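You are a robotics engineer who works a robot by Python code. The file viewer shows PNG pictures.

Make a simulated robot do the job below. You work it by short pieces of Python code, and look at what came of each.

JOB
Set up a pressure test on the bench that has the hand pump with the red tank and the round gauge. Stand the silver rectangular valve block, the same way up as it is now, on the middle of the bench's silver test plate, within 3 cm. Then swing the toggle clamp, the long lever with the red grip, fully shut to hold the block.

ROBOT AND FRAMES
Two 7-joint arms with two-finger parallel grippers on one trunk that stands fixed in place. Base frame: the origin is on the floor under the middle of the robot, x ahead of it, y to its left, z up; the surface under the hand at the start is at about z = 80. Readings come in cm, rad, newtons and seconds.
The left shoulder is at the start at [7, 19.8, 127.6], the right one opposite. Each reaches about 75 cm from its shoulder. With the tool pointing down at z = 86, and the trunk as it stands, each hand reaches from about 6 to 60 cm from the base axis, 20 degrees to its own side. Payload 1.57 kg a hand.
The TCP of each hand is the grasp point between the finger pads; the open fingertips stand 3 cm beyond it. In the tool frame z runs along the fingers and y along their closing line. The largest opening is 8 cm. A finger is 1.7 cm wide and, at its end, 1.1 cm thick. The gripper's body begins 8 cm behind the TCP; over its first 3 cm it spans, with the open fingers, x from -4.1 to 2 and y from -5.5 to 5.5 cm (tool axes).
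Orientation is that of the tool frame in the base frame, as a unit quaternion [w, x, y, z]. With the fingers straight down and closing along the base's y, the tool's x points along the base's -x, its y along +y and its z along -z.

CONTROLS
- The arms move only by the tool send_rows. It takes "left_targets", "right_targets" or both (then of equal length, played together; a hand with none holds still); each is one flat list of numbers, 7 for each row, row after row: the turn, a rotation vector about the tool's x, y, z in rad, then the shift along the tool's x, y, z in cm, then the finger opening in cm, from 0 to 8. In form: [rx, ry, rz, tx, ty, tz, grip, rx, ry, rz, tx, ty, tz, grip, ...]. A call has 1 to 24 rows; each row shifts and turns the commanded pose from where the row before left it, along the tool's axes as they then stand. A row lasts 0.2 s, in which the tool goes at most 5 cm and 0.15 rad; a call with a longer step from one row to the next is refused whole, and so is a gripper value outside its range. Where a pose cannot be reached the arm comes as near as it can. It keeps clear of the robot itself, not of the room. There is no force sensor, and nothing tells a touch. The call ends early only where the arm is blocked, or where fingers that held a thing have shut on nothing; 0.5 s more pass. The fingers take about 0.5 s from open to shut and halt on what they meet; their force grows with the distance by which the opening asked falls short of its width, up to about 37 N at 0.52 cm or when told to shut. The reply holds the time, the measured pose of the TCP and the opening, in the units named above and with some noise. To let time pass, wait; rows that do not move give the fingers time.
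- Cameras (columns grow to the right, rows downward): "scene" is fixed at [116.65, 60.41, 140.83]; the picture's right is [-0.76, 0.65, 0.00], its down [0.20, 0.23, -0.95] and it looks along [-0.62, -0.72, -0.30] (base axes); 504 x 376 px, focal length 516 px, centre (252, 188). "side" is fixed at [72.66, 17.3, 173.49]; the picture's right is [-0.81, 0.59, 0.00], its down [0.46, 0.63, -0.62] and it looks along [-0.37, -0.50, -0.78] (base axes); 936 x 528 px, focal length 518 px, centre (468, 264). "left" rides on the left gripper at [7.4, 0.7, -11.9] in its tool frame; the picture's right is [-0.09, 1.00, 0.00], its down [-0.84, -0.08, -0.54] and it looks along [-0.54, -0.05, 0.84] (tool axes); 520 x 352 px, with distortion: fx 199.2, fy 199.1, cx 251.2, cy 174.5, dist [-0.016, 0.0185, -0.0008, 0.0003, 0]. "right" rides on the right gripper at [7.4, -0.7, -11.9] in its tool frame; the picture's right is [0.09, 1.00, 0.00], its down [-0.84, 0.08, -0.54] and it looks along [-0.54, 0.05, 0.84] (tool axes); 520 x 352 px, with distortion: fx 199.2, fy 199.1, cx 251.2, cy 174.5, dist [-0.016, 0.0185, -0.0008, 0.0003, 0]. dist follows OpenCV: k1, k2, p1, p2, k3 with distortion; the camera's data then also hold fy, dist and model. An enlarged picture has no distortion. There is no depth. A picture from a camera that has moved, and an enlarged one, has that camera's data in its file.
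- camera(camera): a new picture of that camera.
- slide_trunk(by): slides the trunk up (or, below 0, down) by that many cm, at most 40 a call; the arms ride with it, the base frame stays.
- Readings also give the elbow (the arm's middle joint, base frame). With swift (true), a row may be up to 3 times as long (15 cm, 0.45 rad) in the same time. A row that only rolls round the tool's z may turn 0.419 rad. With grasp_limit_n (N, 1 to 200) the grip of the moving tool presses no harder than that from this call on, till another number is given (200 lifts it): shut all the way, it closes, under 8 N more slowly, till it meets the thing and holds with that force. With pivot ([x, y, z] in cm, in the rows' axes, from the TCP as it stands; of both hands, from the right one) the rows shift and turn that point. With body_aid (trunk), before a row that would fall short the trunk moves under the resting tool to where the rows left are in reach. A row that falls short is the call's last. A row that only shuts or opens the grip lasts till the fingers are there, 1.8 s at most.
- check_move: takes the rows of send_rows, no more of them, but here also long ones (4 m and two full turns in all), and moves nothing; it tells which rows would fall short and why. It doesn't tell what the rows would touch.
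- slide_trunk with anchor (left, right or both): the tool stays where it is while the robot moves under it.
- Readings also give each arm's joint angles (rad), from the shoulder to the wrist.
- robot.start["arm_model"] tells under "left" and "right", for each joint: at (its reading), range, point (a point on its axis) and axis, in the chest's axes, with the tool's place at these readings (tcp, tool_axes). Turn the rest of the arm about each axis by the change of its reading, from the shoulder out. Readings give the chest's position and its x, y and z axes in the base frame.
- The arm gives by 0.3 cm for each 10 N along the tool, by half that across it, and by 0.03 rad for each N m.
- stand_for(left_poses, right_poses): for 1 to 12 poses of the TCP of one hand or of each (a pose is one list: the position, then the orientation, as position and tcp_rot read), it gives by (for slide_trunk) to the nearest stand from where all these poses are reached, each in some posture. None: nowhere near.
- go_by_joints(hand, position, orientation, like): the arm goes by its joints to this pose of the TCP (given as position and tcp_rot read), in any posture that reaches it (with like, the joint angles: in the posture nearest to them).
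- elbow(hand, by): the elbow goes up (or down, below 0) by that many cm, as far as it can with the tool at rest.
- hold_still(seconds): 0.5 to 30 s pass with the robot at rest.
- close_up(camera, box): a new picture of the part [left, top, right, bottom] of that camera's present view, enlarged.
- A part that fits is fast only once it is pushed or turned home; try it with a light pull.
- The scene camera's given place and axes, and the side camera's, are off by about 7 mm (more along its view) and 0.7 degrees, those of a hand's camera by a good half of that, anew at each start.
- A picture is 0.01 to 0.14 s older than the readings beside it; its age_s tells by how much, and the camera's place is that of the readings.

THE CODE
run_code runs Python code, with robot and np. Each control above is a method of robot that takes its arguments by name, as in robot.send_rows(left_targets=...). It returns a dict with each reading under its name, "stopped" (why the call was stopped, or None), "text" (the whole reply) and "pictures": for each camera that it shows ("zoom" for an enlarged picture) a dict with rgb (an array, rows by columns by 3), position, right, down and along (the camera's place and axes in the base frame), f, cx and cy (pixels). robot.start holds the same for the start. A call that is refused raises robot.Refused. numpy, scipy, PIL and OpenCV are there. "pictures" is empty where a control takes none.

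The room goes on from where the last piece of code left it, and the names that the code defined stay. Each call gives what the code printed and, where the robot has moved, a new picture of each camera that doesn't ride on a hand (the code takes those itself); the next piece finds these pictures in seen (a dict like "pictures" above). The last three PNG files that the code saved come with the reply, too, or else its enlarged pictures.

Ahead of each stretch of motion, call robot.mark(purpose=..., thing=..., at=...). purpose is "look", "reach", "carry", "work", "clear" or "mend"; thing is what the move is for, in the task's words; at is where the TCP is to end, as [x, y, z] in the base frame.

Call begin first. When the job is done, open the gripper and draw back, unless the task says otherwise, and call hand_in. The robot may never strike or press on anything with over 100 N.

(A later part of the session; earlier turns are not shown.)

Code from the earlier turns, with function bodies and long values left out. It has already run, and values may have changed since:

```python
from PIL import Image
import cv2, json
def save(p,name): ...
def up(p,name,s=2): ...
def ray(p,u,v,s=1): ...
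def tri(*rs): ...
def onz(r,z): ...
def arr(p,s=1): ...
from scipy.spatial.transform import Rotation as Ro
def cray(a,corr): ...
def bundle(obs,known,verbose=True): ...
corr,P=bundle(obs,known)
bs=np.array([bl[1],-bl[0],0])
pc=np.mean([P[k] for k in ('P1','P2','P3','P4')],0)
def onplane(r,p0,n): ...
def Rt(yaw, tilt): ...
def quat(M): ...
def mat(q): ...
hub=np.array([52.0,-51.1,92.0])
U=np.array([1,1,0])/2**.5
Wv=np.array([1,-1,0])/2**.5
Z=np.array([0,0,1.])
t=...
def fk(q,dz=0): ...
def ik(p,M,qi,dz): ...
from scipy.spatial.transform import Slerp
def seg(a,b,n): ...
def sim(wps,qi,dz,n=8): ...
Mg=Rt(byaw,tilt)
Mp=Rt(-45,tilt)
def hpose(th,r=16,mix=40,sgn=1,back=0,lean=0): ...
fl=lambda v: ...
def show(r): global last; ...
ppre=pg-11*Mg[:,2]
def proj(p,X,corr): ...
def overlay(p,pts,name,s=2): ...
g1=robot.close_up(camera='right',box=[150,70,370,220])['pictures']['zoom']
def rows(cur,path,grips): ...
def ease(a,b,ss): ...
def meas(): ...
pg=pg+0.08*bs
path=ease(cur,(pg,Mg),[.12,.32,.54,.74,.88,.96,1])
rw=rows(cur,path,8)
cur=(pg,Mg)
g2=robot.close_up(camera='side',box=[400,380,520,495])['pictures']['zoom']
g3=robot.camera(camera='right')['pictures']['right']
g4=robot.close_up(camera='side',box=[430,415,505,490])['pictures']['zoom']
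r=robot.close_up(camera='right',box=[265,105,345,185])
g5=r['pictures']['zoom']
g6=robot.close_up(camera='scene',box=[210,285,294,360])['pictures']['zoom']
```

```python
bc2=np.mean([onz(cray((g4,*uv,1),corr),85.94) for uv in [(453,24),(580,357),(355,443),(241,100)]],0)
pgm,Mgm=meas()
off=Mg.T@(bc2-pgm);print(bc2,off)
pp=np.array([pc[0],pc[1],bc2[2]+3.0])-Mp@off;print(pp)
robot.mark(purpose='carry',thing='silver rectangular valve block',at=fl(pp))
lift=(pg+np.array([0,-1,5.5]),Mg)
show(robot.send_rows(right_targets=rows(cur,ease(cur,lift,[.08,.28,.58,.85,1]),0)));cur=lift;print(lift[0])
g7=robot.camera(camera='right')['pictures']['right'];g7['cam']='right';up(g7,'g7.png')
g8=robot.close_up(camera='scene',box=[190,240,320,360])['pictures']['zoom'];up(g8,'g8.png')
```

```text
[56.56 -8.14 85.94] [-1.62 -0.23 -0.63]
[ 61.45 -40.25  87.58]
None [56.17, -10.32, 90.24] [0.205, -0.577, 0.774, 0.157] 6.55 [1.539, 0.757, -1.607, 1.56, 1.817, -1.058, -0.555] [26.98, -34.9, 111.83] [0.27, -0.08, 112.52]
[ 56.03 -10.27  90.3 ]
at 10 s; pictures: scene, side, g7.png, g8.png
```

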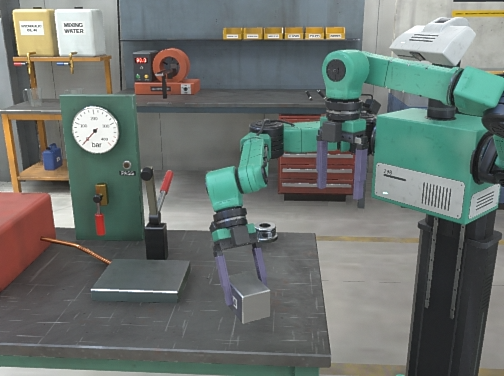

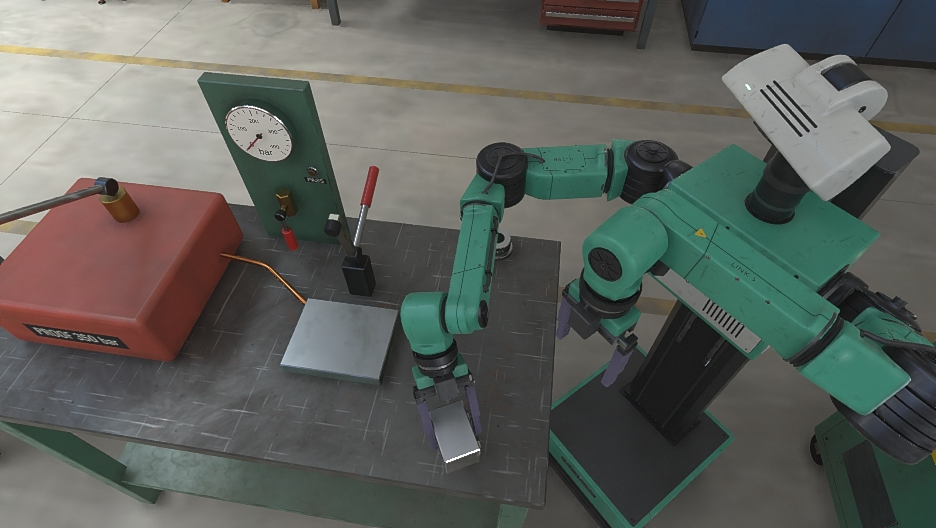

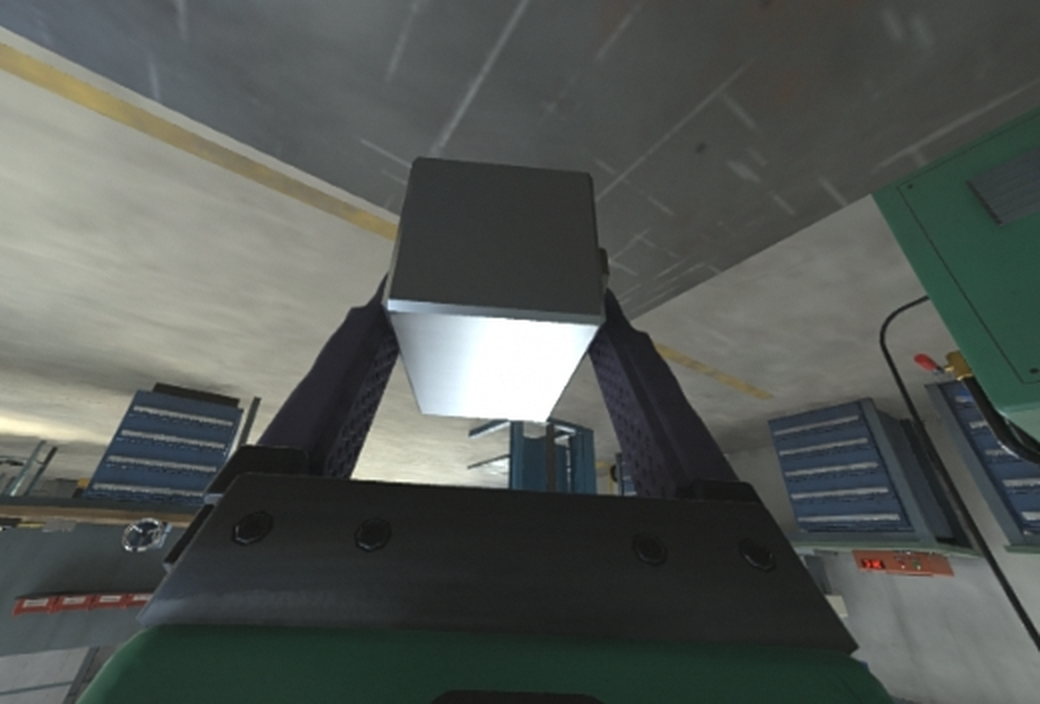

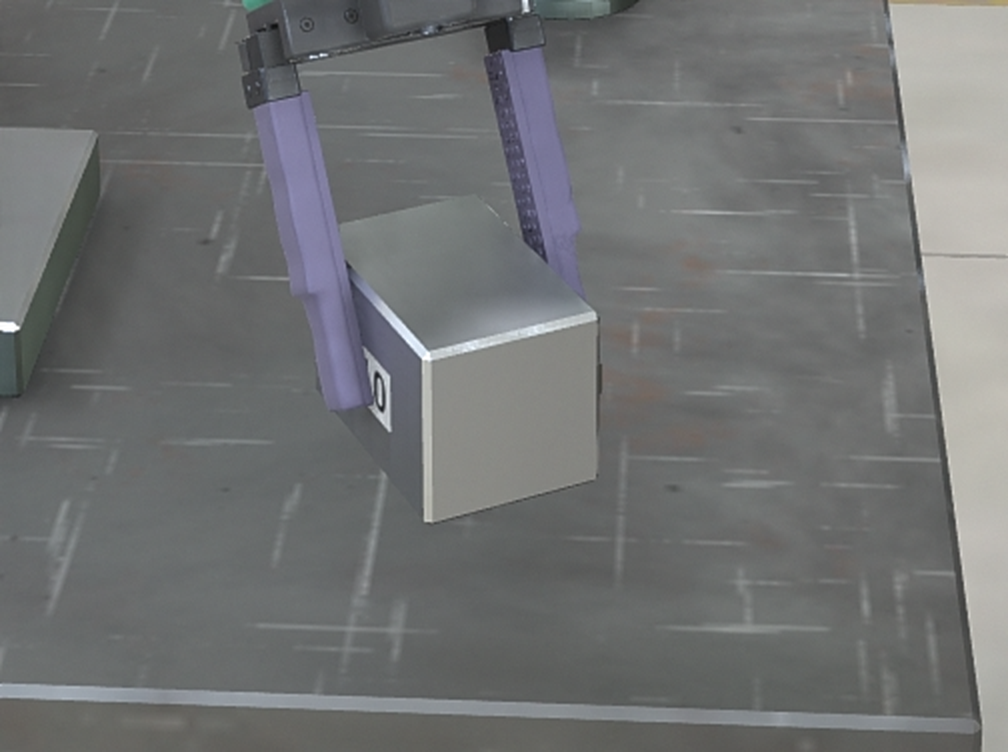

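```python
w=np.array([.3,.65,.95]+[1]*11+[.9,.65,.35,.12]);ss=np.cumsum(w)/w.sum()
over=(pp+[0,0,2.2],Mp)
path=ease(cur,over,ss)
path=[(p+Z*1.0*np.sin(np.pi*s),M) for (p,M),s in zip(path,ss)]
path+=[(pp+Z*h,Mp) for h in (1.4,.75,.3,0.08,-0.05)]
rw=rows(cur,path,0)
t=robot.check_move(right_targets=rw)['text'];print(t)
if t.startswith('every row'):
    show(robot.send_rows(right_targets=rw));cur=path[-1];print(cur[0],quat(Mp))
h1=robot.close_up(camera='scene',box=[85,225,200,310])['pictures']['zoom'];h1['cam']='scene';up(h1,'h1.png')
h2=robot.close_up(camera='side',box=[270,270,410,395])['pictures']['zoom'];h2['cam']='side';overlay(h2,[pc+6*Z],'h2.png',1)
h3=robot.camera(camera='right')['pictures']['right'];h3['cam']='right';overlay(h3,[P[k] for k in ('P1','P2','P3','P4','hubR','postFR','postTFR')],'h3.png')
```

```text
Traceback (most recent call last):
  File "code16", line 4, in <module>
    path=ease(cur,over,ss)
  File "code13", line 10, in ease
    return [(a[0]+(b[0]-a[0])*k,s(k).as_matrix()) for k in ss]
                                ~^^^
ValueError: Interpolation times must be within the range [0, 1], both inclusive.
at 10 s; pictures: none, as the robot has not moved
```

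```python
ss=np.clip(ss,0,1)
path=ease(cur,over,ss)
path=[(p+Z*1.0*np.sin(np.pi*s),M) for (p,M),s in zip(path,ss)]
path+=[(pp+Z*h,Mp) for h in (1.4,.75,.3,0.08,-0.05)]
rw=rows(cur,path,0)
t=robot.check_move(right_targets=rw)['text'];print(t)
if t.startswith('every row'):
    show(robot.send_rows(right_targets=rw));cur=path[-1];print(cur[0],quat(Mp))
h1=robot.close_up(camera='scene',box=[85,225,200,310])['pictures']['zoom'];h1['cam']='scene';up(h1,'h1.png')
h2=robot.close_up(camera='side',box=[270,270,410,395])['pictures']['zoom'];h2['cam']='side';overlay(h2,[pc+6*Z],'h2.png',1)
h3=robot.camera(camera='right')['pictures']['right'];h3['cam']='right';overlay(h3,[P[k] for k in ('P1','P2','P3','P4','hubR','postFR','postTFR')],'h3.png')
```

```text
every row is in reach
None [61.4, -40.39, 87.68] [0.239, 0.369, 0.893, -0.096] 6.55 [1.529, 0.897, -1.82, 1.332, 1.072, -1.147, 1.412] [24.68, -37.92, 111.09] [0.58, -0.23, 112.42]
[ 61.45 -40.25  87.53] [0.23911761839433449, 0.36964381061438606, 0.8923991008325228, -0.0990457605412876]
at 15 s; pictures: scene, side, h1.png, h2.png, h3.png
```

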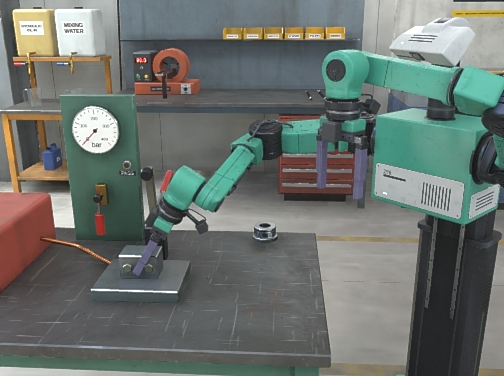

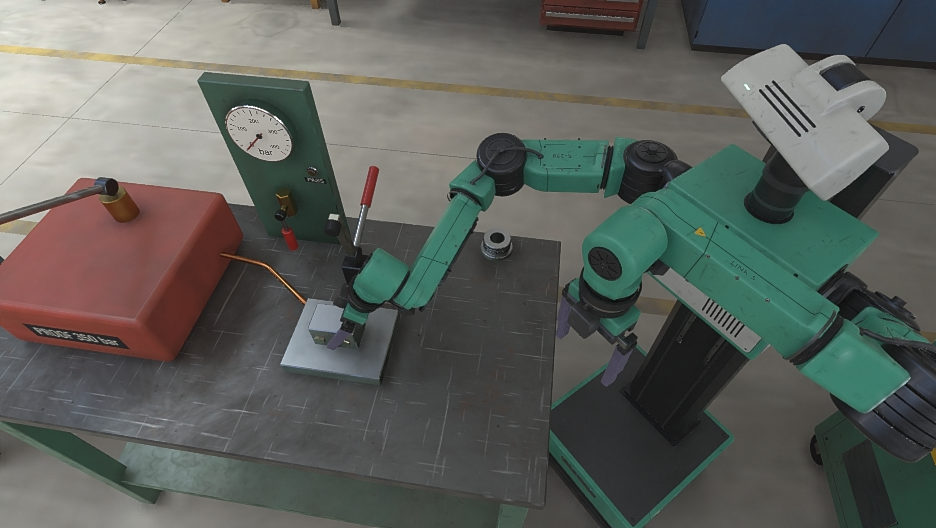

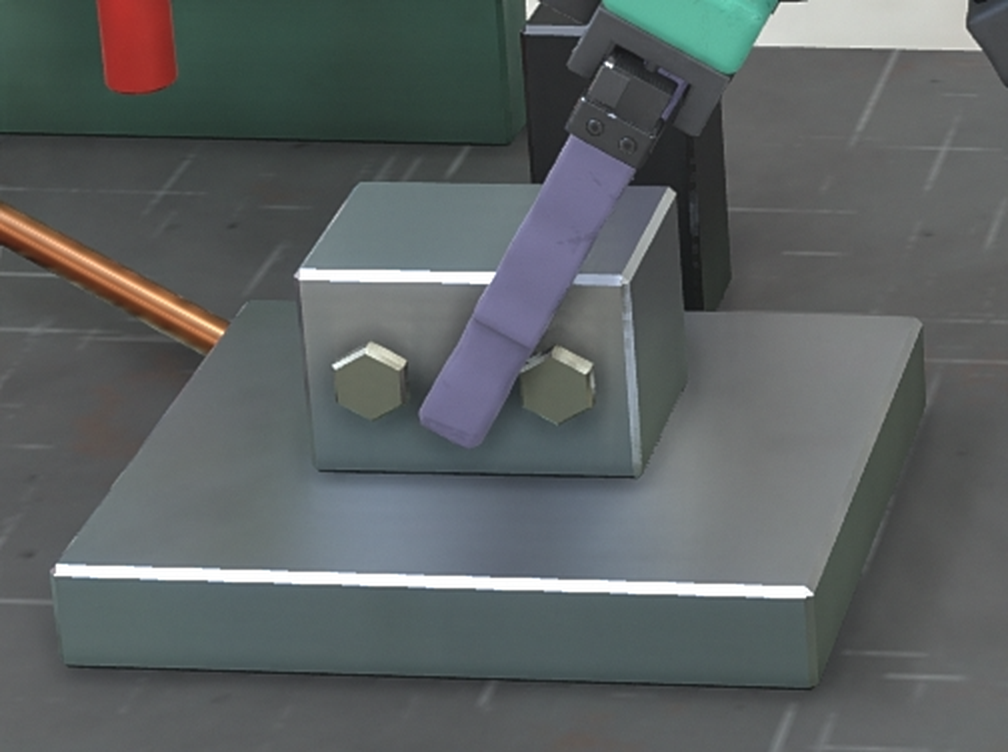

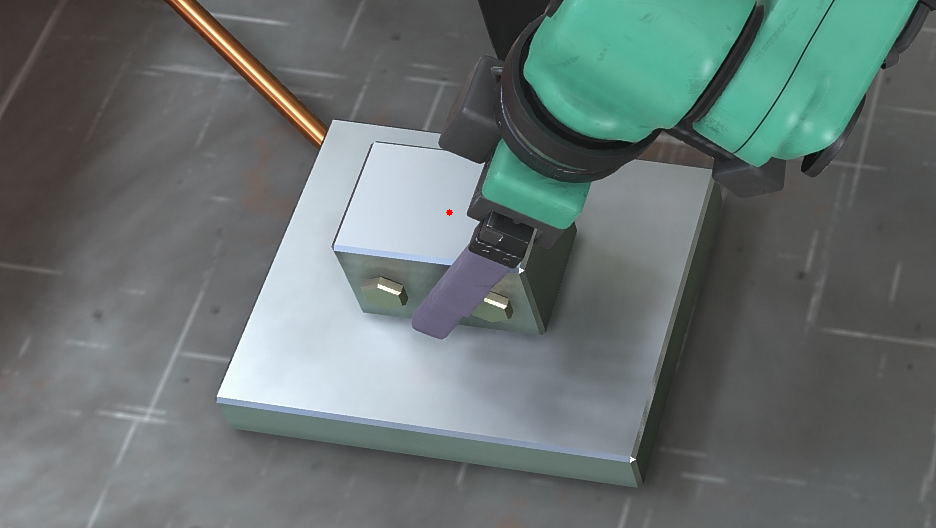

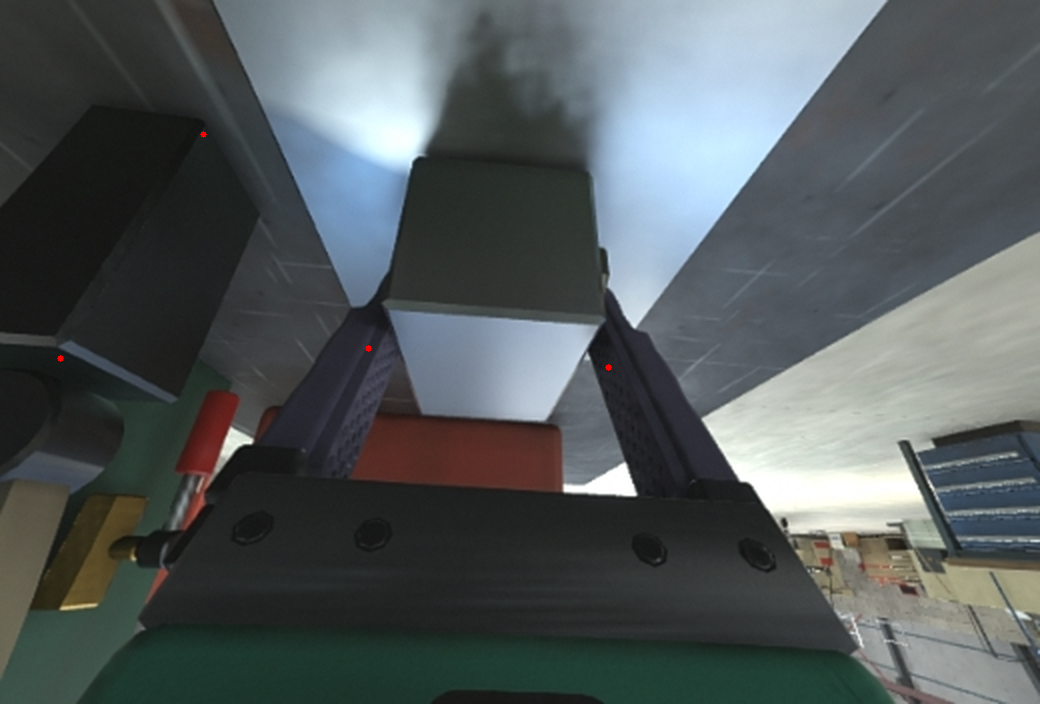

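```python
a=tri(cray((h1,359,182,2),corr),cray((h2,374,143,1),corr));b=tri(cray((h1,301,268,2),corr),cray((h2,335,244,1),corr));c=tri(cray((h1,622,276,2),corr),cray((h2,520,267,1),corr))
print(a,b,c,(a[0]+c[0])/2-pc)
print('bottom',tri(cray((h1,637,477,2),corr),cray((h2,543,334,1),corr)))
qn=np.array(last['right_joint angles'])
def hpose(th,r=15.5,mix=25,sgn=1,back=0,lean=0):
    a=np.radians(th);er=U*np.cos(a)+Z*np.sin(a);et=U*np.sin(a)-Z*np.cos(a);m=np.radians(mix);l=np.radians(lean)
    z0=Wv*np.cos(m)-et*np.sin(m); z=z0*np.cos(l)-er*np.sin(l); x=sgn*(er*np.cos(l)+z0*np.sin(l)); y=np.cross(z,x)
    return hub+r*er-back*z,np.array([x,y,z]).T
for mix,lean in((20,0),(20,15),(25,20),(10,15)):
    print(mix,lean);k=dict(mix=mix,lean=lean)
    sim([('back',(pp-8*Mp[:,2],Mp)),('preh',hpose(161.5,back=9,**k)),('h',hpose(161.5,**k)),('h',hpose(125,**k)),('h',hpose(83,**k)),('out',hpose(83,back=10,**k))],qn,-15)
    print(np.linalg.norm(Ro.from_matrix(Mp.T@hpose(161.5,**k)[1]).as_rotvec()))
```

```text
(array([ 63.09, -46.73,  88.9 ]), [0.03, 0.04]) (array([ 66.96, -42.74,  88.93]), [0.02, 0.03]) (array([ 60.79, -36.75,  88.86]), [0.02, 0.03]) [-0.12 -0.56  5.93]
bottom (array([ 60.83, -36.6 ,  83.01]), [0.02, 0.03])
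20 0
back [ 58.62 -37.42  94.51] q [ 1.66  0.99 -1.77  1.57  1.09 -1.35  1.46] err 0.00 elb [ 22.95 -39.16 113.42] wr [ 51.19 -29.99 112.69]
preh [ 36.32 -54.82  99.84] q [ 1.5   2.14 -1.98  2.33 -0.12 -1.06 -0.1 ] err 0.00 elb [ -4.47 -42.26 112.34] wr [ 23.97 -39.26 106.65]
h [ 41.61 -61.49  96.92] q [ 1.54  1.9  -2.02  1.91 -0.1  -0.88 -0.01] err 0.00 elb [  1.22 -44.3  111.59] wr [ 29.26 -45.93 103.73]
h [ 45.71 -57.39 104.7 ] q [ 1.54  1.66 -1.85  1.96  0.02 -1.35 -0.73] err 0.00 elb [  7.39 -44.95 111.81] wr [ 35.92 -39.27 108.82]
h [ 53.34 -49.76 107.38] q [ 1.56  1.21 -1.93  1.71 -0.07 -1.65 -1.32] err 0.00 elb [ 18.08 -42.31 111.46] wr [ 44.43 -30.77 106.52]
out [ 49.09 -40.72 106.97] q [ 1.46  1.15 -1.85  1.99 -0.1  -2.   -1.34] err 0.00 elb [ 19.27 -41.6  110.42] wr [ 40.18 -21.72 106.1 ]
1.9316163619499371
20 15
back [ 58.62 -37.42  94.51] q [ 1.66  0.99 -1.77  1.57  1.09 -1.35  1.46] err 0.00 elb [ 22.95 -39.16 113.42] wr [ 51.19 -29.99 112.69]
preh [ 34.93 -56.61 100.48] q [ 1.44  2.35 -1.86  2.27  0.02 -0.52 -0.23] err 0.00 elb [ -8.82 -39.42 113.92] wr [ 19.37 -45.23 108.78]
h [ 41.61 -61.49  96.92] q [ 1.55  2.02 -1.98  1.88 -0.03 -0.47 -0.14] err 0.00 elb [ -1.67 -43.45 111.62] wr [ 26.04 -50.11 105.23]
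h [ 45.71 -57.39 104.7 ] q [ 1.4   1.77 -1.58  2.02  0.33 -1.15 -0.93] err 0.00 elb [  4.78 -44.88 112.95] wr [ 34.05 -42.1  113.14]
h [ 53.34 -49.76 107.38] q [ 1.45  1.21 -1.62  1.74  0.16 -1.66 -1.51] err 0.00 elb [ 18.17 -42.24 111.05] wr [ 45.2  -30.95 111.94]
out [ 49.46 -40.8  109.55] q [ 1.59  1.15 -1.73  2.04  0.25 -2.   -1.44] err 0.00 elb [ 19.51 -41.57 112.4 ] wr [ 41.33 -21.99 114.11]
1.9953284732928507
25 20
back [ 58.62 -37.42  94.51] q [ 1.66  0.99 -1.77  1.57  1.09 -1.35  1.46] err 0.00 elb [ 22.95 -39.16 113.42] wr [ 51.19 -29.99 112.69]
preh [ 34.92 -57.34 101.28] q [ 1.39  2.36 -1.71  2.27  0.48 -0.48 -0.55] err 0.00 elb [ -8.73 -39.38 115.09] wr [ 19.33 -47.64 111.48]
h [ 41.61 -61.49  96.92] q [ 1.51  2.03 -1.88  1.9   0.36 -0.44 -0.46] err 0.00 elb [ -1.73 -43.45 112.23] wr [ 26.01 -51.8  107.11]
h [ 45.71 -57.39 104.7 ] q [ 1.41  1.73 -1.5   2.    0.52 -1.21 -1.04] err 0.00 elb [  5.66 -44.94 112.98] wr [ 34.99 -42.83 115.37]
h [ 53.34 -49.76 107.38] q [ 1.48  1.14 -1.6   1.66  0.27 -1.75 -1.52] err 0.00 elb [ 19.89 -41.31 111.32] wr [ 47.17 -30.65 113.51]
out [ 50.4  -40.66 110.3 ] q [ 1.95  1.03 -2.05  1.95  0.56 -2.01 -1.3 ] err 0.00 elb [ 21.22 -40.03 116.89] wr [ 44.23 -21.54 116.42]
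1.977194129624945
10 15
back [ 58.62 -37.42  94.51] q [ 1.66  0.99 -1.77  1.57  1.09 -1.35  1.46] err 0.00 elb [ 22.95 -39.16 113.42] wr [ 51.19 -29.99 112.69]
preh [ 34.33 -56.66  99.09] q [ 1.55  2.39 -2.04  2.11 -0.68 -0.38  0.27] err 0.00 elb [ -9.71 -38.69 111.7 ] wr [ 17.35 -45.39 104.16]
h [ 41.61 -61.49  96.92] q [ 1.66  2.04 -2.12  1.73 -0.67 -0.37  0.38] err 0.00 elb [ -2.11 -43.2  110.36] wr [ 24.62 -50.23 101.98]
h [ 45.71 -57.39 104.7 ] q [ 1.2   1.88 -1.51  2.03  0.13 -0.89 -0.78] err 0.00 elb [  2.35 -44.48 114.56] wr [ 31.43 -43.43 111.18]
h [ 53.34 -49.76 107.38] q [ 1.26  1.34 -1.41  1.86  0.12 -1.48 -1.59] err 0.00 elb [ 15.01 -43.52 110.44] wr [ 42.16 -32.7  112.36]
out [ 48.01 -41.64 109.75] q [ 1.3   1.35 -1.41  2.21  0.15 -1.83 -1.58] err 0.00 elb [ 14.89 -43.6  110.81] wr [ 36.83 -24.57 114.72]
2.0832635624816858
at 15 s; pictures: none, as the robot has not moved
```

```python
HK=dict(mix=15,lean=0)
back=(cur[0]-6*Mp[:,2],Mp)
preh=hpose(161.5,back=8,**HK)
p1=ease(cur,back,[.15,.52,1])
w=np.array([.6,.9]+[1]*11+[.8,.5,.2]);ss=np.clip(np.cumsum(w)/w.sum(),0,1)
C=[back[0],back[0]-Wv*9+Z*6-U*2,preh[0]-5*preh[1][:,2]+U*4,preh[0]]
bez=lambda s:(1-s)**3*C[0]+3*s*(1-s)**2*C[1]+3*s*s*(1-s)*C[2]+s**3*C[3]
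p2=[(bez(s),M) for (p,M),s in zip(ease(back,preh,ss),ss)]
gr=[8]*3+[8]*4+list(np.linspace(7.6,5.2,7))+[5.2]*5
F=np.array([U,Wv,Z])
for (p,M),g in zip(p1+p2,gr):
    print([F@(p+M@np.array(v)-hub) for v in ([0,g/2+1.1,3],[0,-g/2-1.1,3],[7.4,0,-11.9])])
rw=[0,0,0,0,0,0,8]+rows(cur,p1+p2,gr)
print(robot.check_move(right_targets=rw)['text'])
print(robot.check_move(right_targets=rows(cur,[back,p2[5],p2[10],preh]+[hpose(t,**HK) for t in (161.5,140,120,100,82)]+[hpose(82,back=9,**HK)],5))['text'])
```

```text
[array([19.45,  0.06, -6.29]), array([ 9.25,  0.06, -6.29]), array([ 14.35, -13.8 ,   2.92])]
[array([19.45, -1.05, -4.37]), array([ 9.25, -1.05, -4.37]), array([ 14.35, -14.91,   4.84])]
[array([19.45, -2.49, -1.87]), array([ 9.25, -2.49, -1.87]), array([ 14.35, -16.35,   7.33])]
[array([18.97, -3.78, -1.43]), array([ 8.81, -3.3 , -0.75]), array([ 13.83, -17.58,   7.83])]
[array([17.82, -5.5 , -0.86]), array([ 7.84, -4.34,  0.86]), array([ 12.64, -19.21,   8.51])]
[array([16.01, -7.12, -0.33]), array([ 6.4 , -5.26,  2.53]), array([ 10.8 , -20.73,   9.17])]
[array([13.73, -8.43,  0.11]), array([ 4.67, -5.95,  4.08]), array([  8.5 , -21.95,   9.73])]
[array([10.89, -9.38,  0.56]), array([ 2.88, -6.48,  5.39]), array([  5.84, -22.88,  10.21])]
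[array([  7.8 , -10.03,   0.97]), array([ 0.91, -6.84,  6.52]), array([  2.91, -23.51,  10.62])]
[array([  4.54, -10.38,   1.36]), array([-1.16, -7.03,  7.46]), array([ -0.21, -23.88,  10.96])]
[array([  1.22, -10.46,   1.72]), array([-3.28, -7.07,  8.22]), array([ -3.41, -23.99,  11.26])]
[array([ -2.06, -10.28,   2.07]), array([-5.37, -6.97,  8.79]), array([ -6.62, -23.84,  11.5 ])]
[array([-5.2 , -9.87,  2.38]), array([-7.37, -6.72,  9.19]), array([ -9.73, -23.46,  11.7 ])]
[array([-8.12, -9.23,  2.68]), array([-9.21, -6.35,  9.4 ]), array([-12.65, -22.86,  11.86])]
[array([-10.71,  -8.48,   2.75]), array([-10.82,  -5.77,   9.63]), array([-15.29, -22.05,  11.98])]
[array([-12.94,  -7.53,   2.78]), array([-12.08,  -5.08,   9.71]), array([-17.56, -21.05,  12.08])]
[array([-14.41,  -6.65,   2.78]), array([-12.79,  -4.46,   9.66]), array([-19.05, -20.12,  12.13])]
[array([-15.16,  -6.04,   2.76]), array([-13.07,  -4.05,   9.58]), array([-19.82, -19.49,  12.15])]
[array([-15.42,  -5.79,   2.76]), array([-13.15,  -3.87,   9.53]), array([-20.08, -19.22,  12.15])]
every row is in reach
every row is in reach
at 15 s; pictures: scene, side
```

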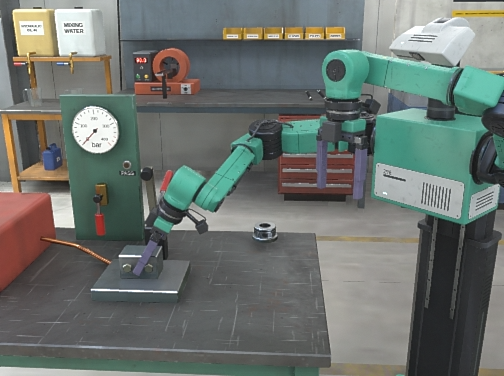

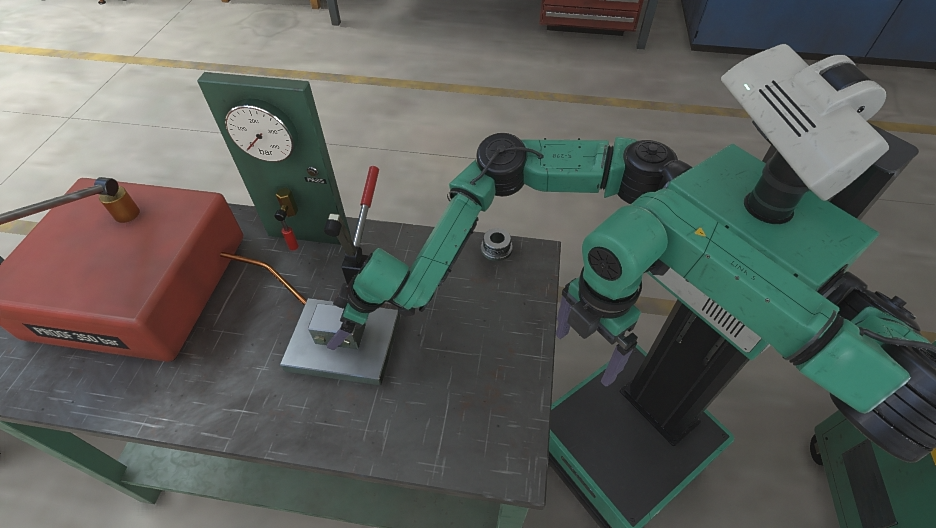

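```python
robot.mark(purpose='clear',thing='silver rectangular valve block',at=fl(back[0]))
show(robot.send_rows(right_targets=rw[:28]));cur=back
if last['stopped'] is None:
    robot.mark(purpose='reach',thing='toggle clamp lever with the red grip',at=fl(hpose(161.5,**HK)[0]))
    show(robot.send_rows(right_targets=rw[28:]));cur=preh;print(cur[0],quat(cur[1]))
k1=robot.camera(camera='right')['pictures']['right'];k1['cam']='right';overlay(k1,[P[k] for k in ('tip','red0','hubR','postFR','postTFR','armend','panelFR')],'k1.png')
k2=robot.close_up(camera='side',box=[290,140,450,360])['pictures']['zoom'];k2['cam']='side';save(k2,'k2.png')
k3=robot.close_up(camera='scene',box=[105,150,240,290])['pictures']['zoom'];k3['cam']='scene';up(k3,'k3.png')
```

```text
None [59.4, -38.15, 92.65] [0.239, 0.37, 0.892, -0.101] 7.98 [1.646, 0.974, -1.813, 1.534, 1.087, -1.3, 1.457] [23.0, -39.09, 113.36] [0.37, -0.04, 112.55]
None [36.59, -55.37, 98.82] [0.108, -0.391, 0.686, -0.604] 5.18 [1.545, 2.15, -2.091, 2.26, -0.314, -1.009, 0.003] [-4.54, -42.09, 111.28] [0.07, -0.08, 112.55]
[ 36.61 -55.57  98.88] [0.11211520966563533, -0.3900604261953168, 0.6859846757476643, -0.6039106459711819]
at 20 s; pictures: scene, side, k1.png, k2.png, k3.png
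```

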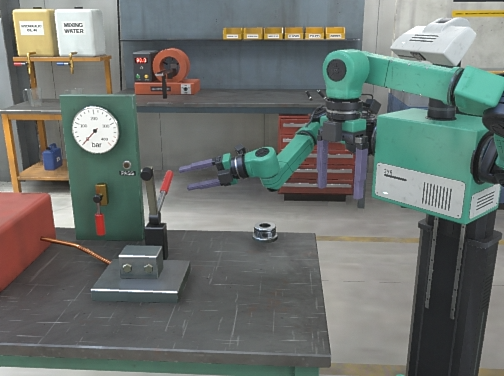

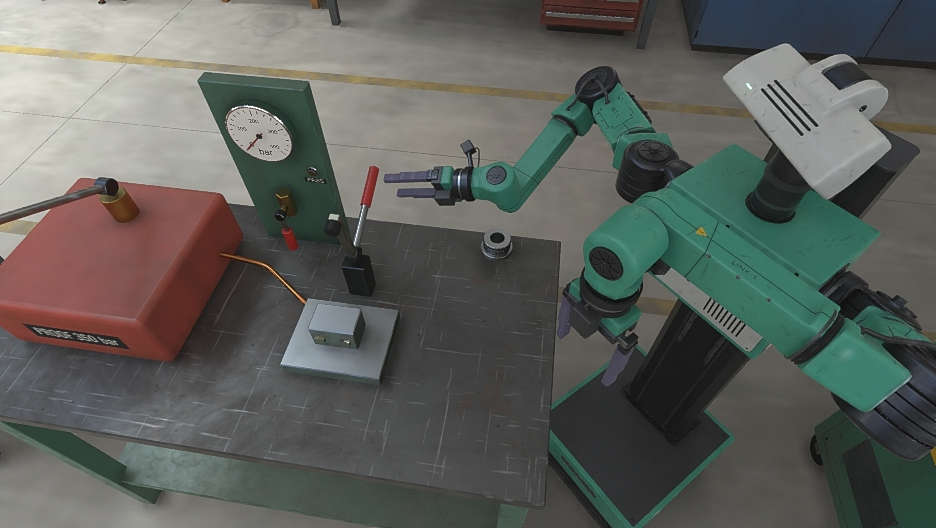

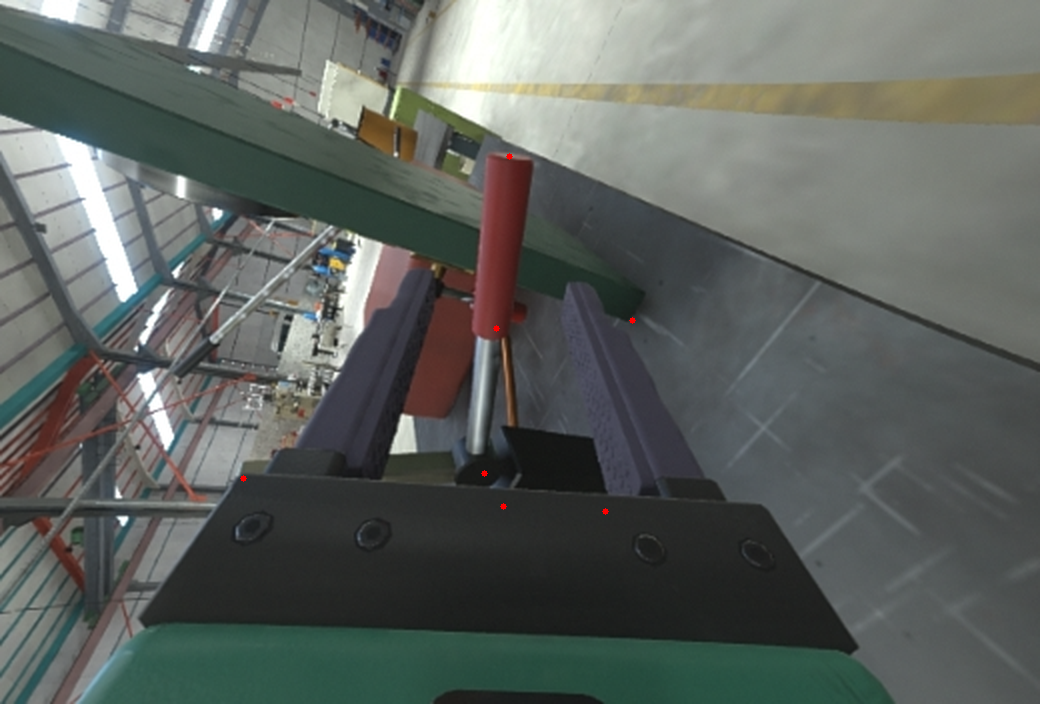

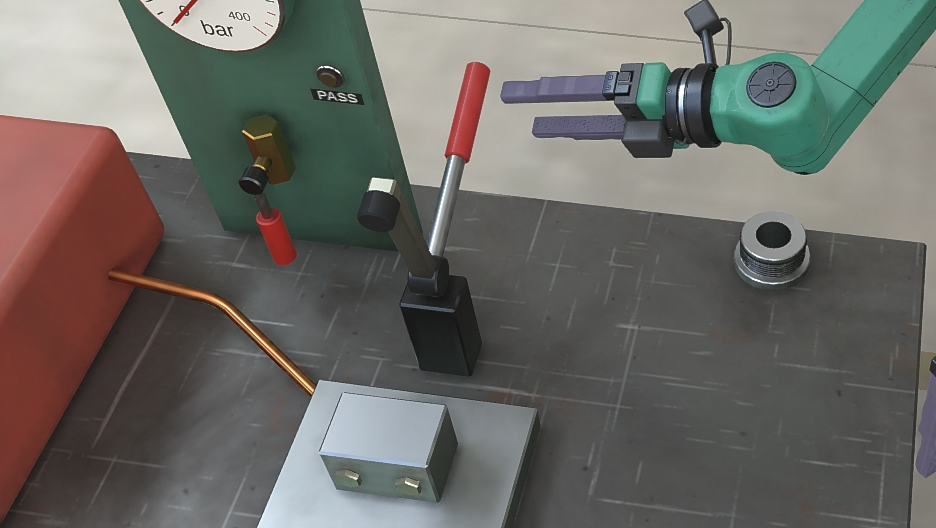

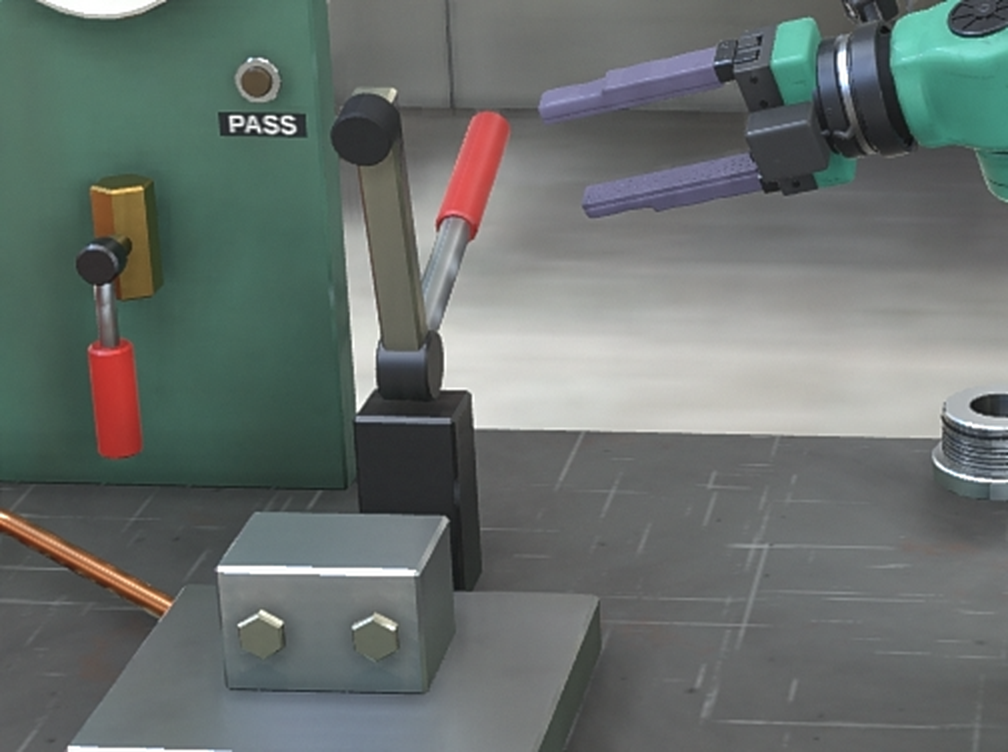

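```python
k4=robot.close_up(camera='right',box=[170,60,330,255])['pictures']['zoom'];k4['cam']='right';overlay(k4,[P[k] for k in ('tip','red0','hubR')]+[hub+r*(U*np.cos(np.radians(161.2))+Z*np.sin(np.radians(161.2))) for r in (3,6,9,15.5)],'k4.png',3)
th0=161.2
h0=hpose(th0,**HK)
show(robot.send_rows(right_targets=rows(cur,ease(cur,h0,[.15,.42,.7,.9,1]),5.2)));cur=h0;print(cur[0])
if last['stopped'] is None:
    show(robot.send_rows(right_targets=[0,0,0,0,0,0,0]))
k5=robot.close_up(camera='side',box=[290,140,450,360])['pictures']['zoom'];k5['cam']='side';save(k5,'k5.png')
k6=robot.camera(camera='right')['pictures']['right'];k6['cam']='right';up(k6,'k6.png')
```

```text
None [41.68, -61.61, 97.04] [0.109, -0.39, 0.687, -0.603] 5.18 [1.574, 1.92, -2.089, 1.895, -0.262, -0.864, 0.091] [0.74, -44.28, 111.16] [0.1, -0.12, 112.55]
[ 41.62 -61.48  97.  ]
None [41.53, -61.69, 96.95] [0.112, -0.389, 0.686, -0.604] 2.24 [1.573, 1.922, -2.091, 1.892, -0.276, -0.855, 0.105] [0.74, -44.28, 111.16] [0.18, -0.18, 112.54]
at 23 s; pictures: scene, side, k4.png, k5.png, k6.png
```

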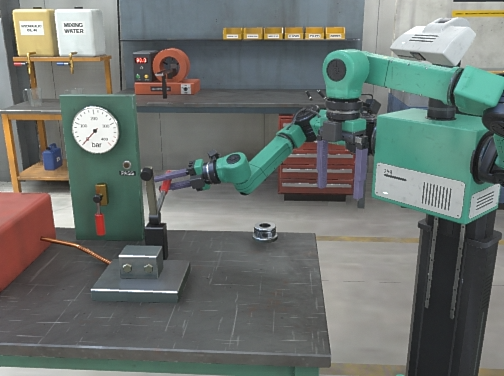

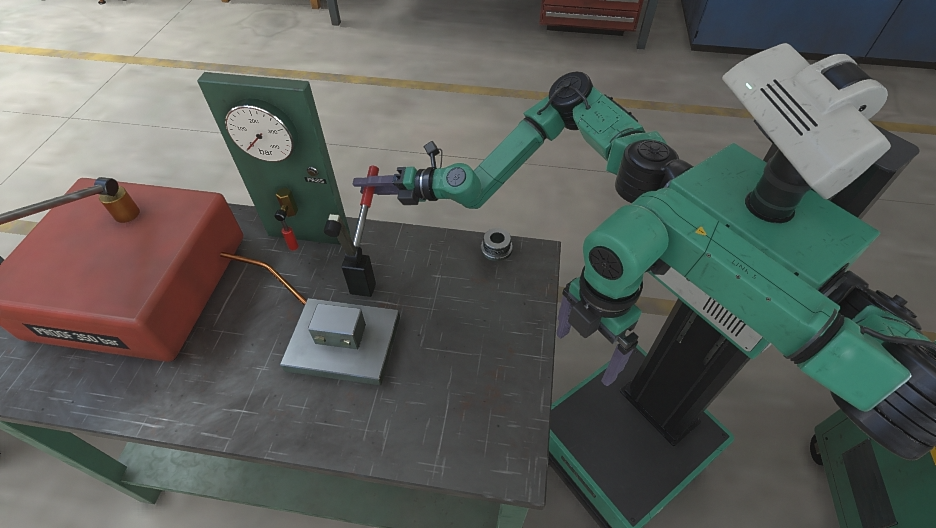

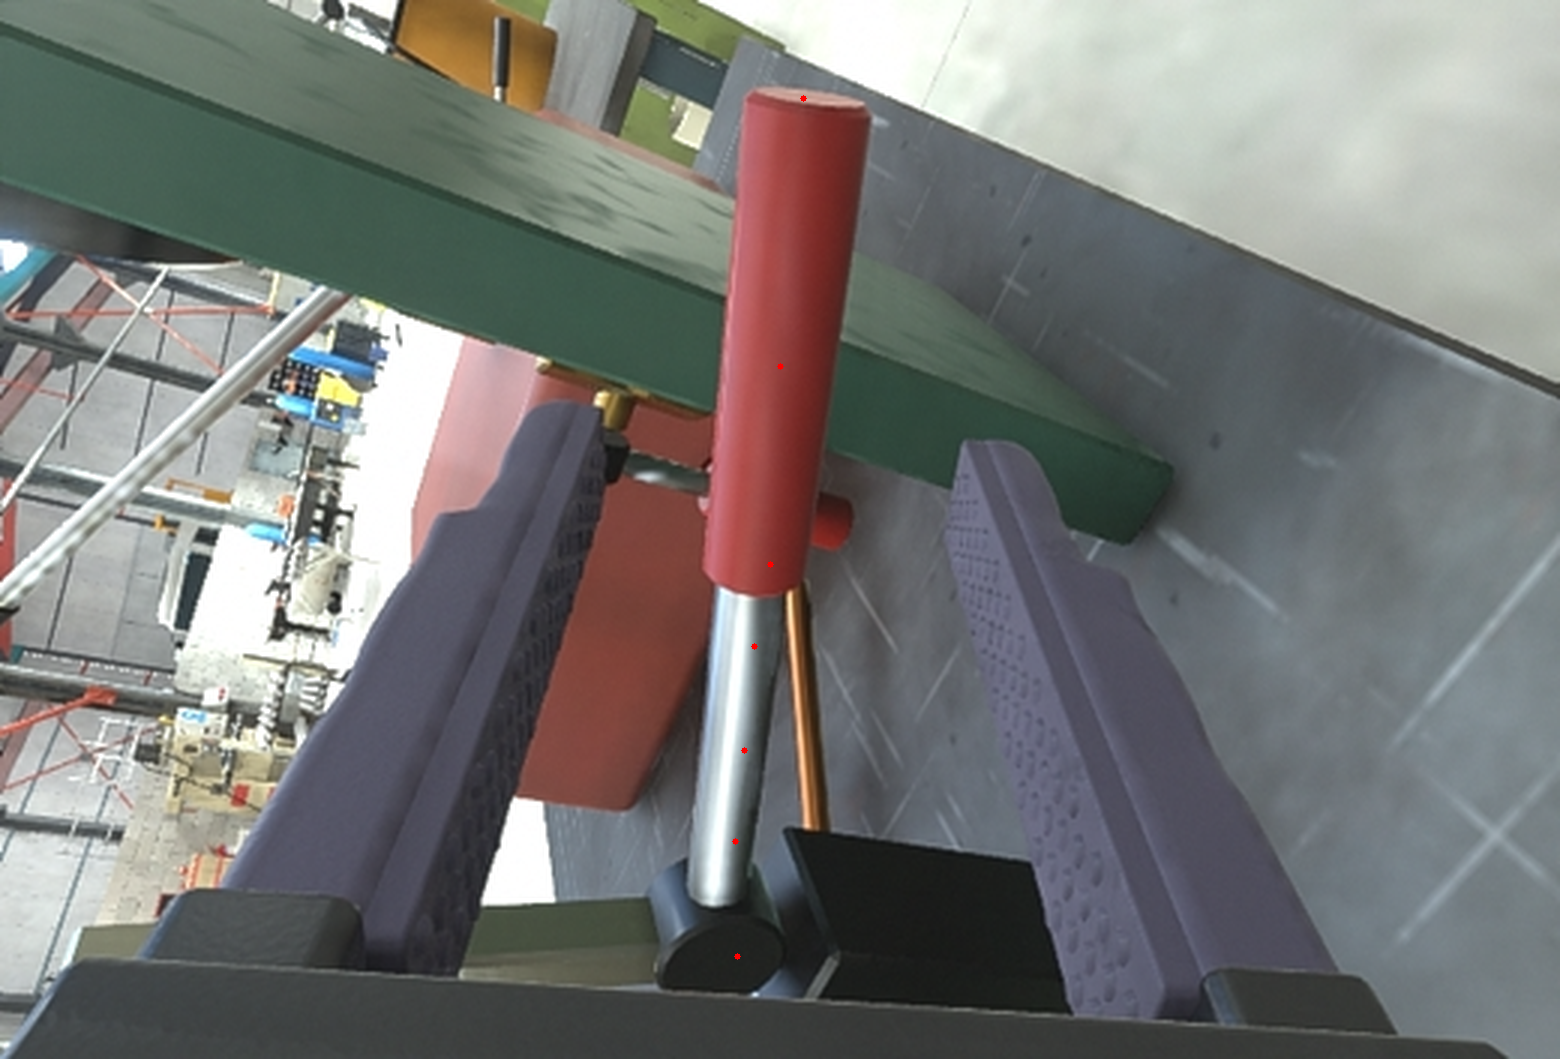

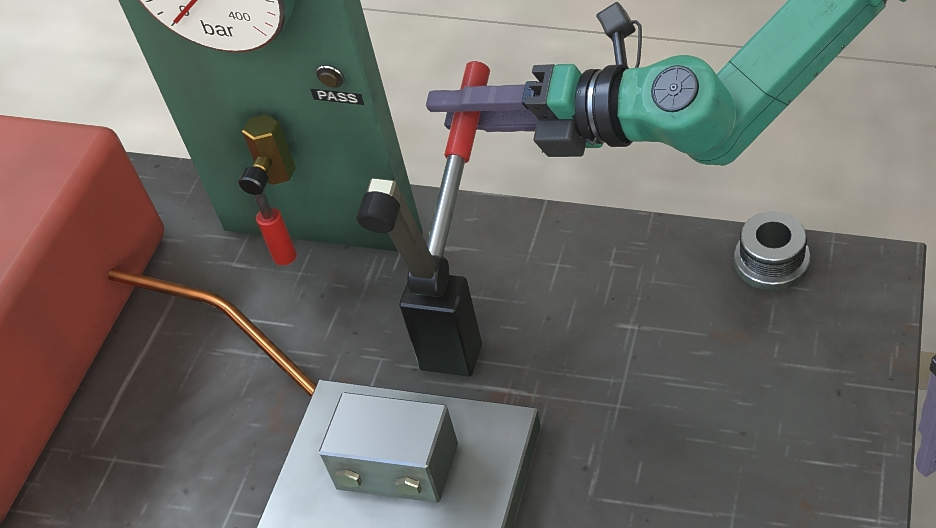

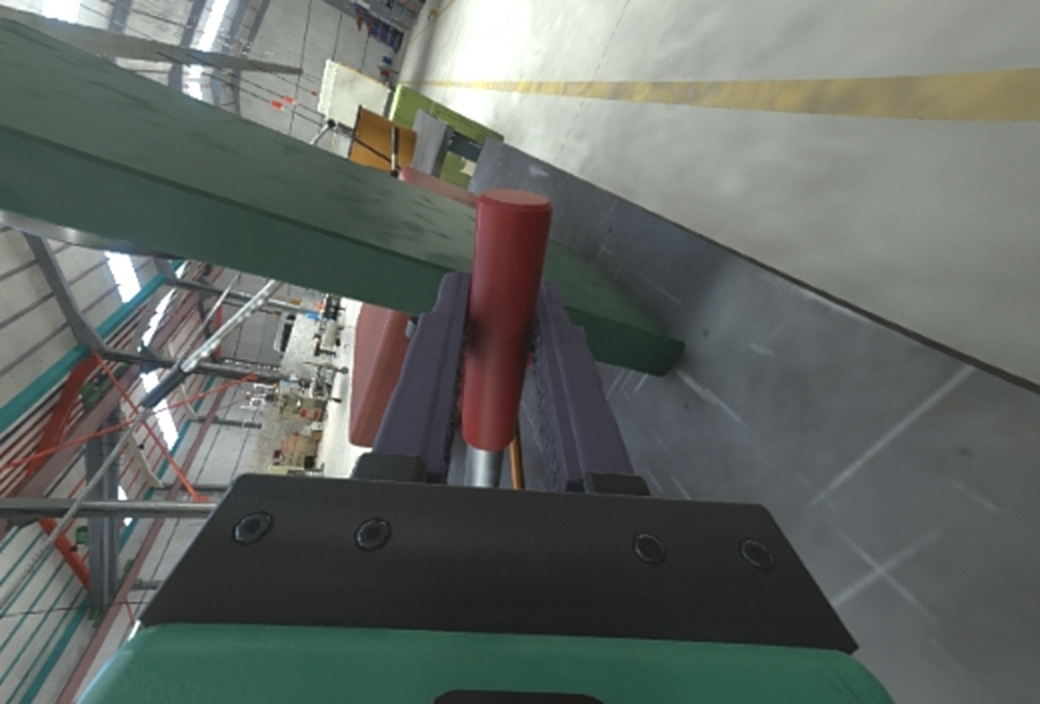

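```python
hub2=np.array([52.0,-51.1,92.15])
def sw(a):
    r=Ro.from_rotvec(-Wv*np.radians(a)).as_matrix();return hub2+r@(h0[0]-hub2),r@h0[1]
def polar(p):
    d=F@(np.array(p)-hub2);return np.array([np.hypot(d[0],d[2]),np.degrees(np.arctan2(d[2],d[0])),d[1]])
robot.mark(purpose='work',thing='toggle clamp lever with the red grip',at=fl(sw(77)[0]))
angs=[2,6,11.5,17.5,23.5,29.5,35.5,41.5,47.5,53,58,62,64]
path=[sw(a) for a in angs];rw=rows(cur,path,0)
t=robot.check_move(right_targets=rw)['text'];print(t)
if t.startswith('every row'):
    show(robot.send_rows(right_targets=rw));cur=path[-1];print(cur[0],quat(cur[1]),polar(cur[0]),polar(meas()[0]))
m1=robot.close_up(camera='side',box=[270,180,430,390])['pictures']['zoom'];m1['cam']='side';save(m1,'m1.png')
m2=robot.close_up(camera='scene',box=[100,195,200,290])['pictures']['zoom'];m2['cam']='scene';up(m2,'m2.png')
```

```text
every row is in reach
None [50.6, -52.65, 107.76] [0.309, 0.594, -0.402, 0.625] 2.3 [1.487, 1.447, -1.792, 1.878, -0.099, -1.499, -1.147] [12.62, -44.23, 111.23] [0.28, -0.23, 112.52]
[ 50.53 -52.57 107.46] [0.3099690113415954, 0.5996725959448502, -0.3957424561354604, 0.6226555212094017] [15.45 97.73  0.  ] [15.75 97.61  0.11]
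at 25 s; pictures: scene, side, m1.png, m2.png
```

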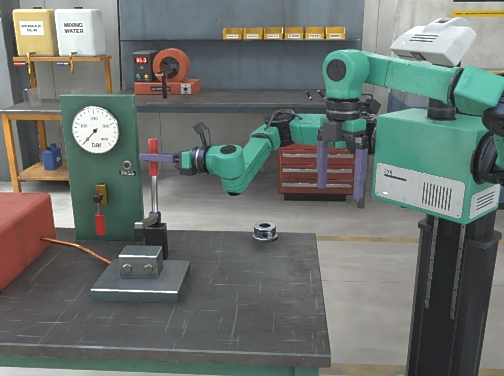

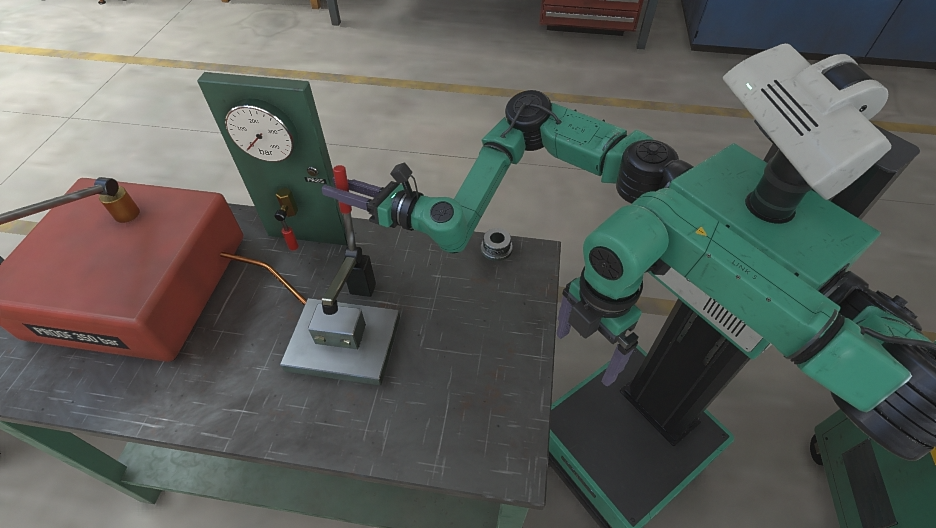

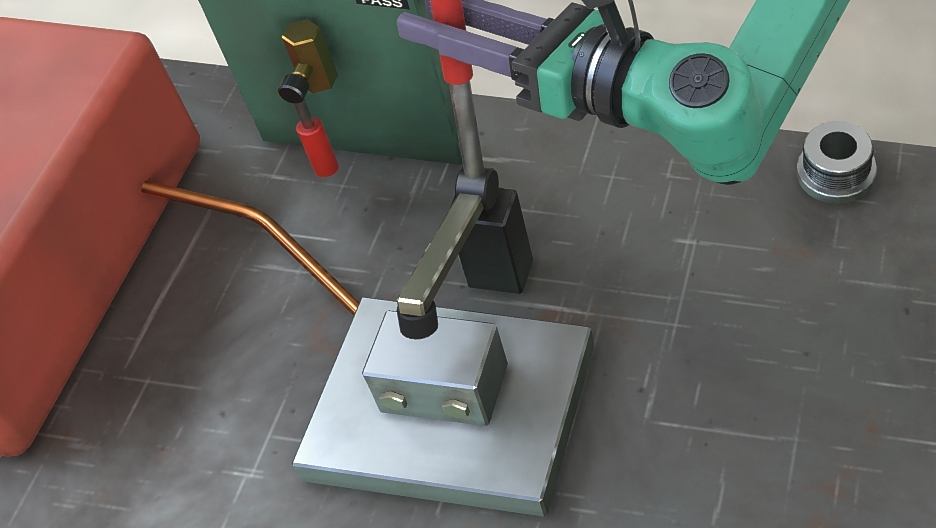

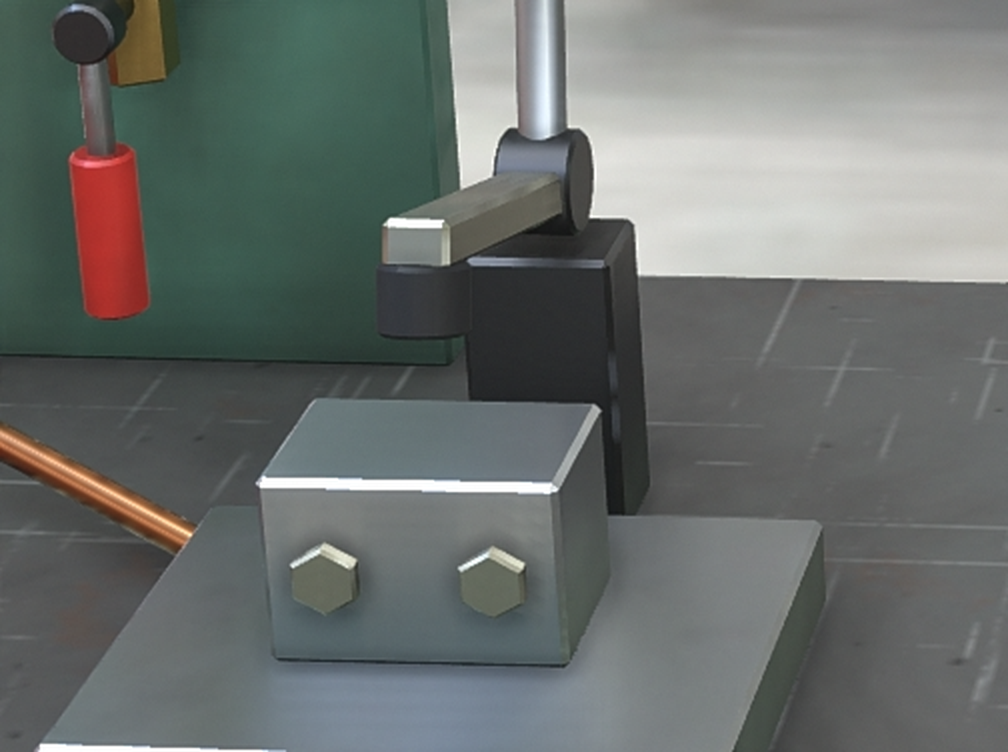

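```python
ae=tri(cray((m1,410,309,1),corr),cray((m2,415,244,2),corr));print(ae,F@(ae[0]-hub),np.degrees(np.arctan2(*(F@(ae[0]-hub))[[2,0]])))
pf=tri(cray((m1,417,338,1),corr),cray((m2,418,338,2),corr));print(pf,F@(pf[0]-hub))
print(F@(P['pad']-hub),F@(P['armend']-hub))
for a in (64,74,76,77,78,80):
    r=Ro.from_rotvec(-Wv*np.radians(a)).as_matrix();print(a,hub+r@(P['pad']-hub),hub+r@(P['armend']-hub))
```

```text
(array([ 62.41, -40.86,  95.61]), [0.04, 0.03]) [14.6   0.12  3.61] 13.900756821081712
(array([ 62.84, -40.23,  92.95]), [0.04, 0.04]) [15.35 -0.02  0.95]
[ 5.02  0.29 12.97] [ 3.42  0.01 14.63]
64 [ 62.01 -41.51  93.18] [ 62.37 -40.75  95.33]
74 [ 62.   -41.51  90.75] [ 62.62 -40.5   92.74]
76 [ 61.97 -41.55  90.27] [ 62.63 -40.49  92.22]
77 [ 61.94 -41.57  90.03] [ 62.63 -40.49  91.95]
78 [ 61.92 -41.6   89.79] [ 62.63 -40.49  91.69]
80 [ 61.86 -41.66  89.31] [ 62.61 -40.5   91.17]
at 25 s; pictures: none, as the robot has not moved
```

```python
path=[sw(a) for a in (66,69.5,73,75.5,77.2,78.3,79)];rw=rows(cur,path,0)
show(robot.send_rows(right_targets=rw));cur=path[-1];print(cur[0],quat(cur[1]),polar(cur[0]),polar(meas()[0]))
def armpts(al):
    return [hub+15.03*(U*np.cos(np.radians(a))+Z*np.sin(np.radians(a)))+0.1*Wv for a in al]
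def look(n):
    a=robot.close_up(camera='side',box=[290,265,390,365])['pictures']['zoom'];a['cam']='side';overlay(a,armpts([0]),n+'a.png',1)
    b=robot.close_up(camera='scene',box=[105,215,185,285])['pictures']['zoom'];b['cam']='scene';overlay(b,armpts([0]),n+'b.png')
    return a,b
n1,n2=look('n')
```

```text
None [53.49, -49.82, 107.82] [0.392, 0.62, -0.312, 0.604] 2.29 [1.552, 1.295, -1.901, 1.784, -0.126, -1.56, -1.337] [16.13, -43.37, 111.63] [0.23, -0.15, 112.53]
[ 53.38 -49.72 107.48] [0.39918996697118914, 0.6234020140005936, -0.30627935207667767, 0.5985066897713303] [15.45 82.73  0.  ] [15.79 82.88  0.15]
at 27 s; pictures: scene, side, na.png, nb.png
```

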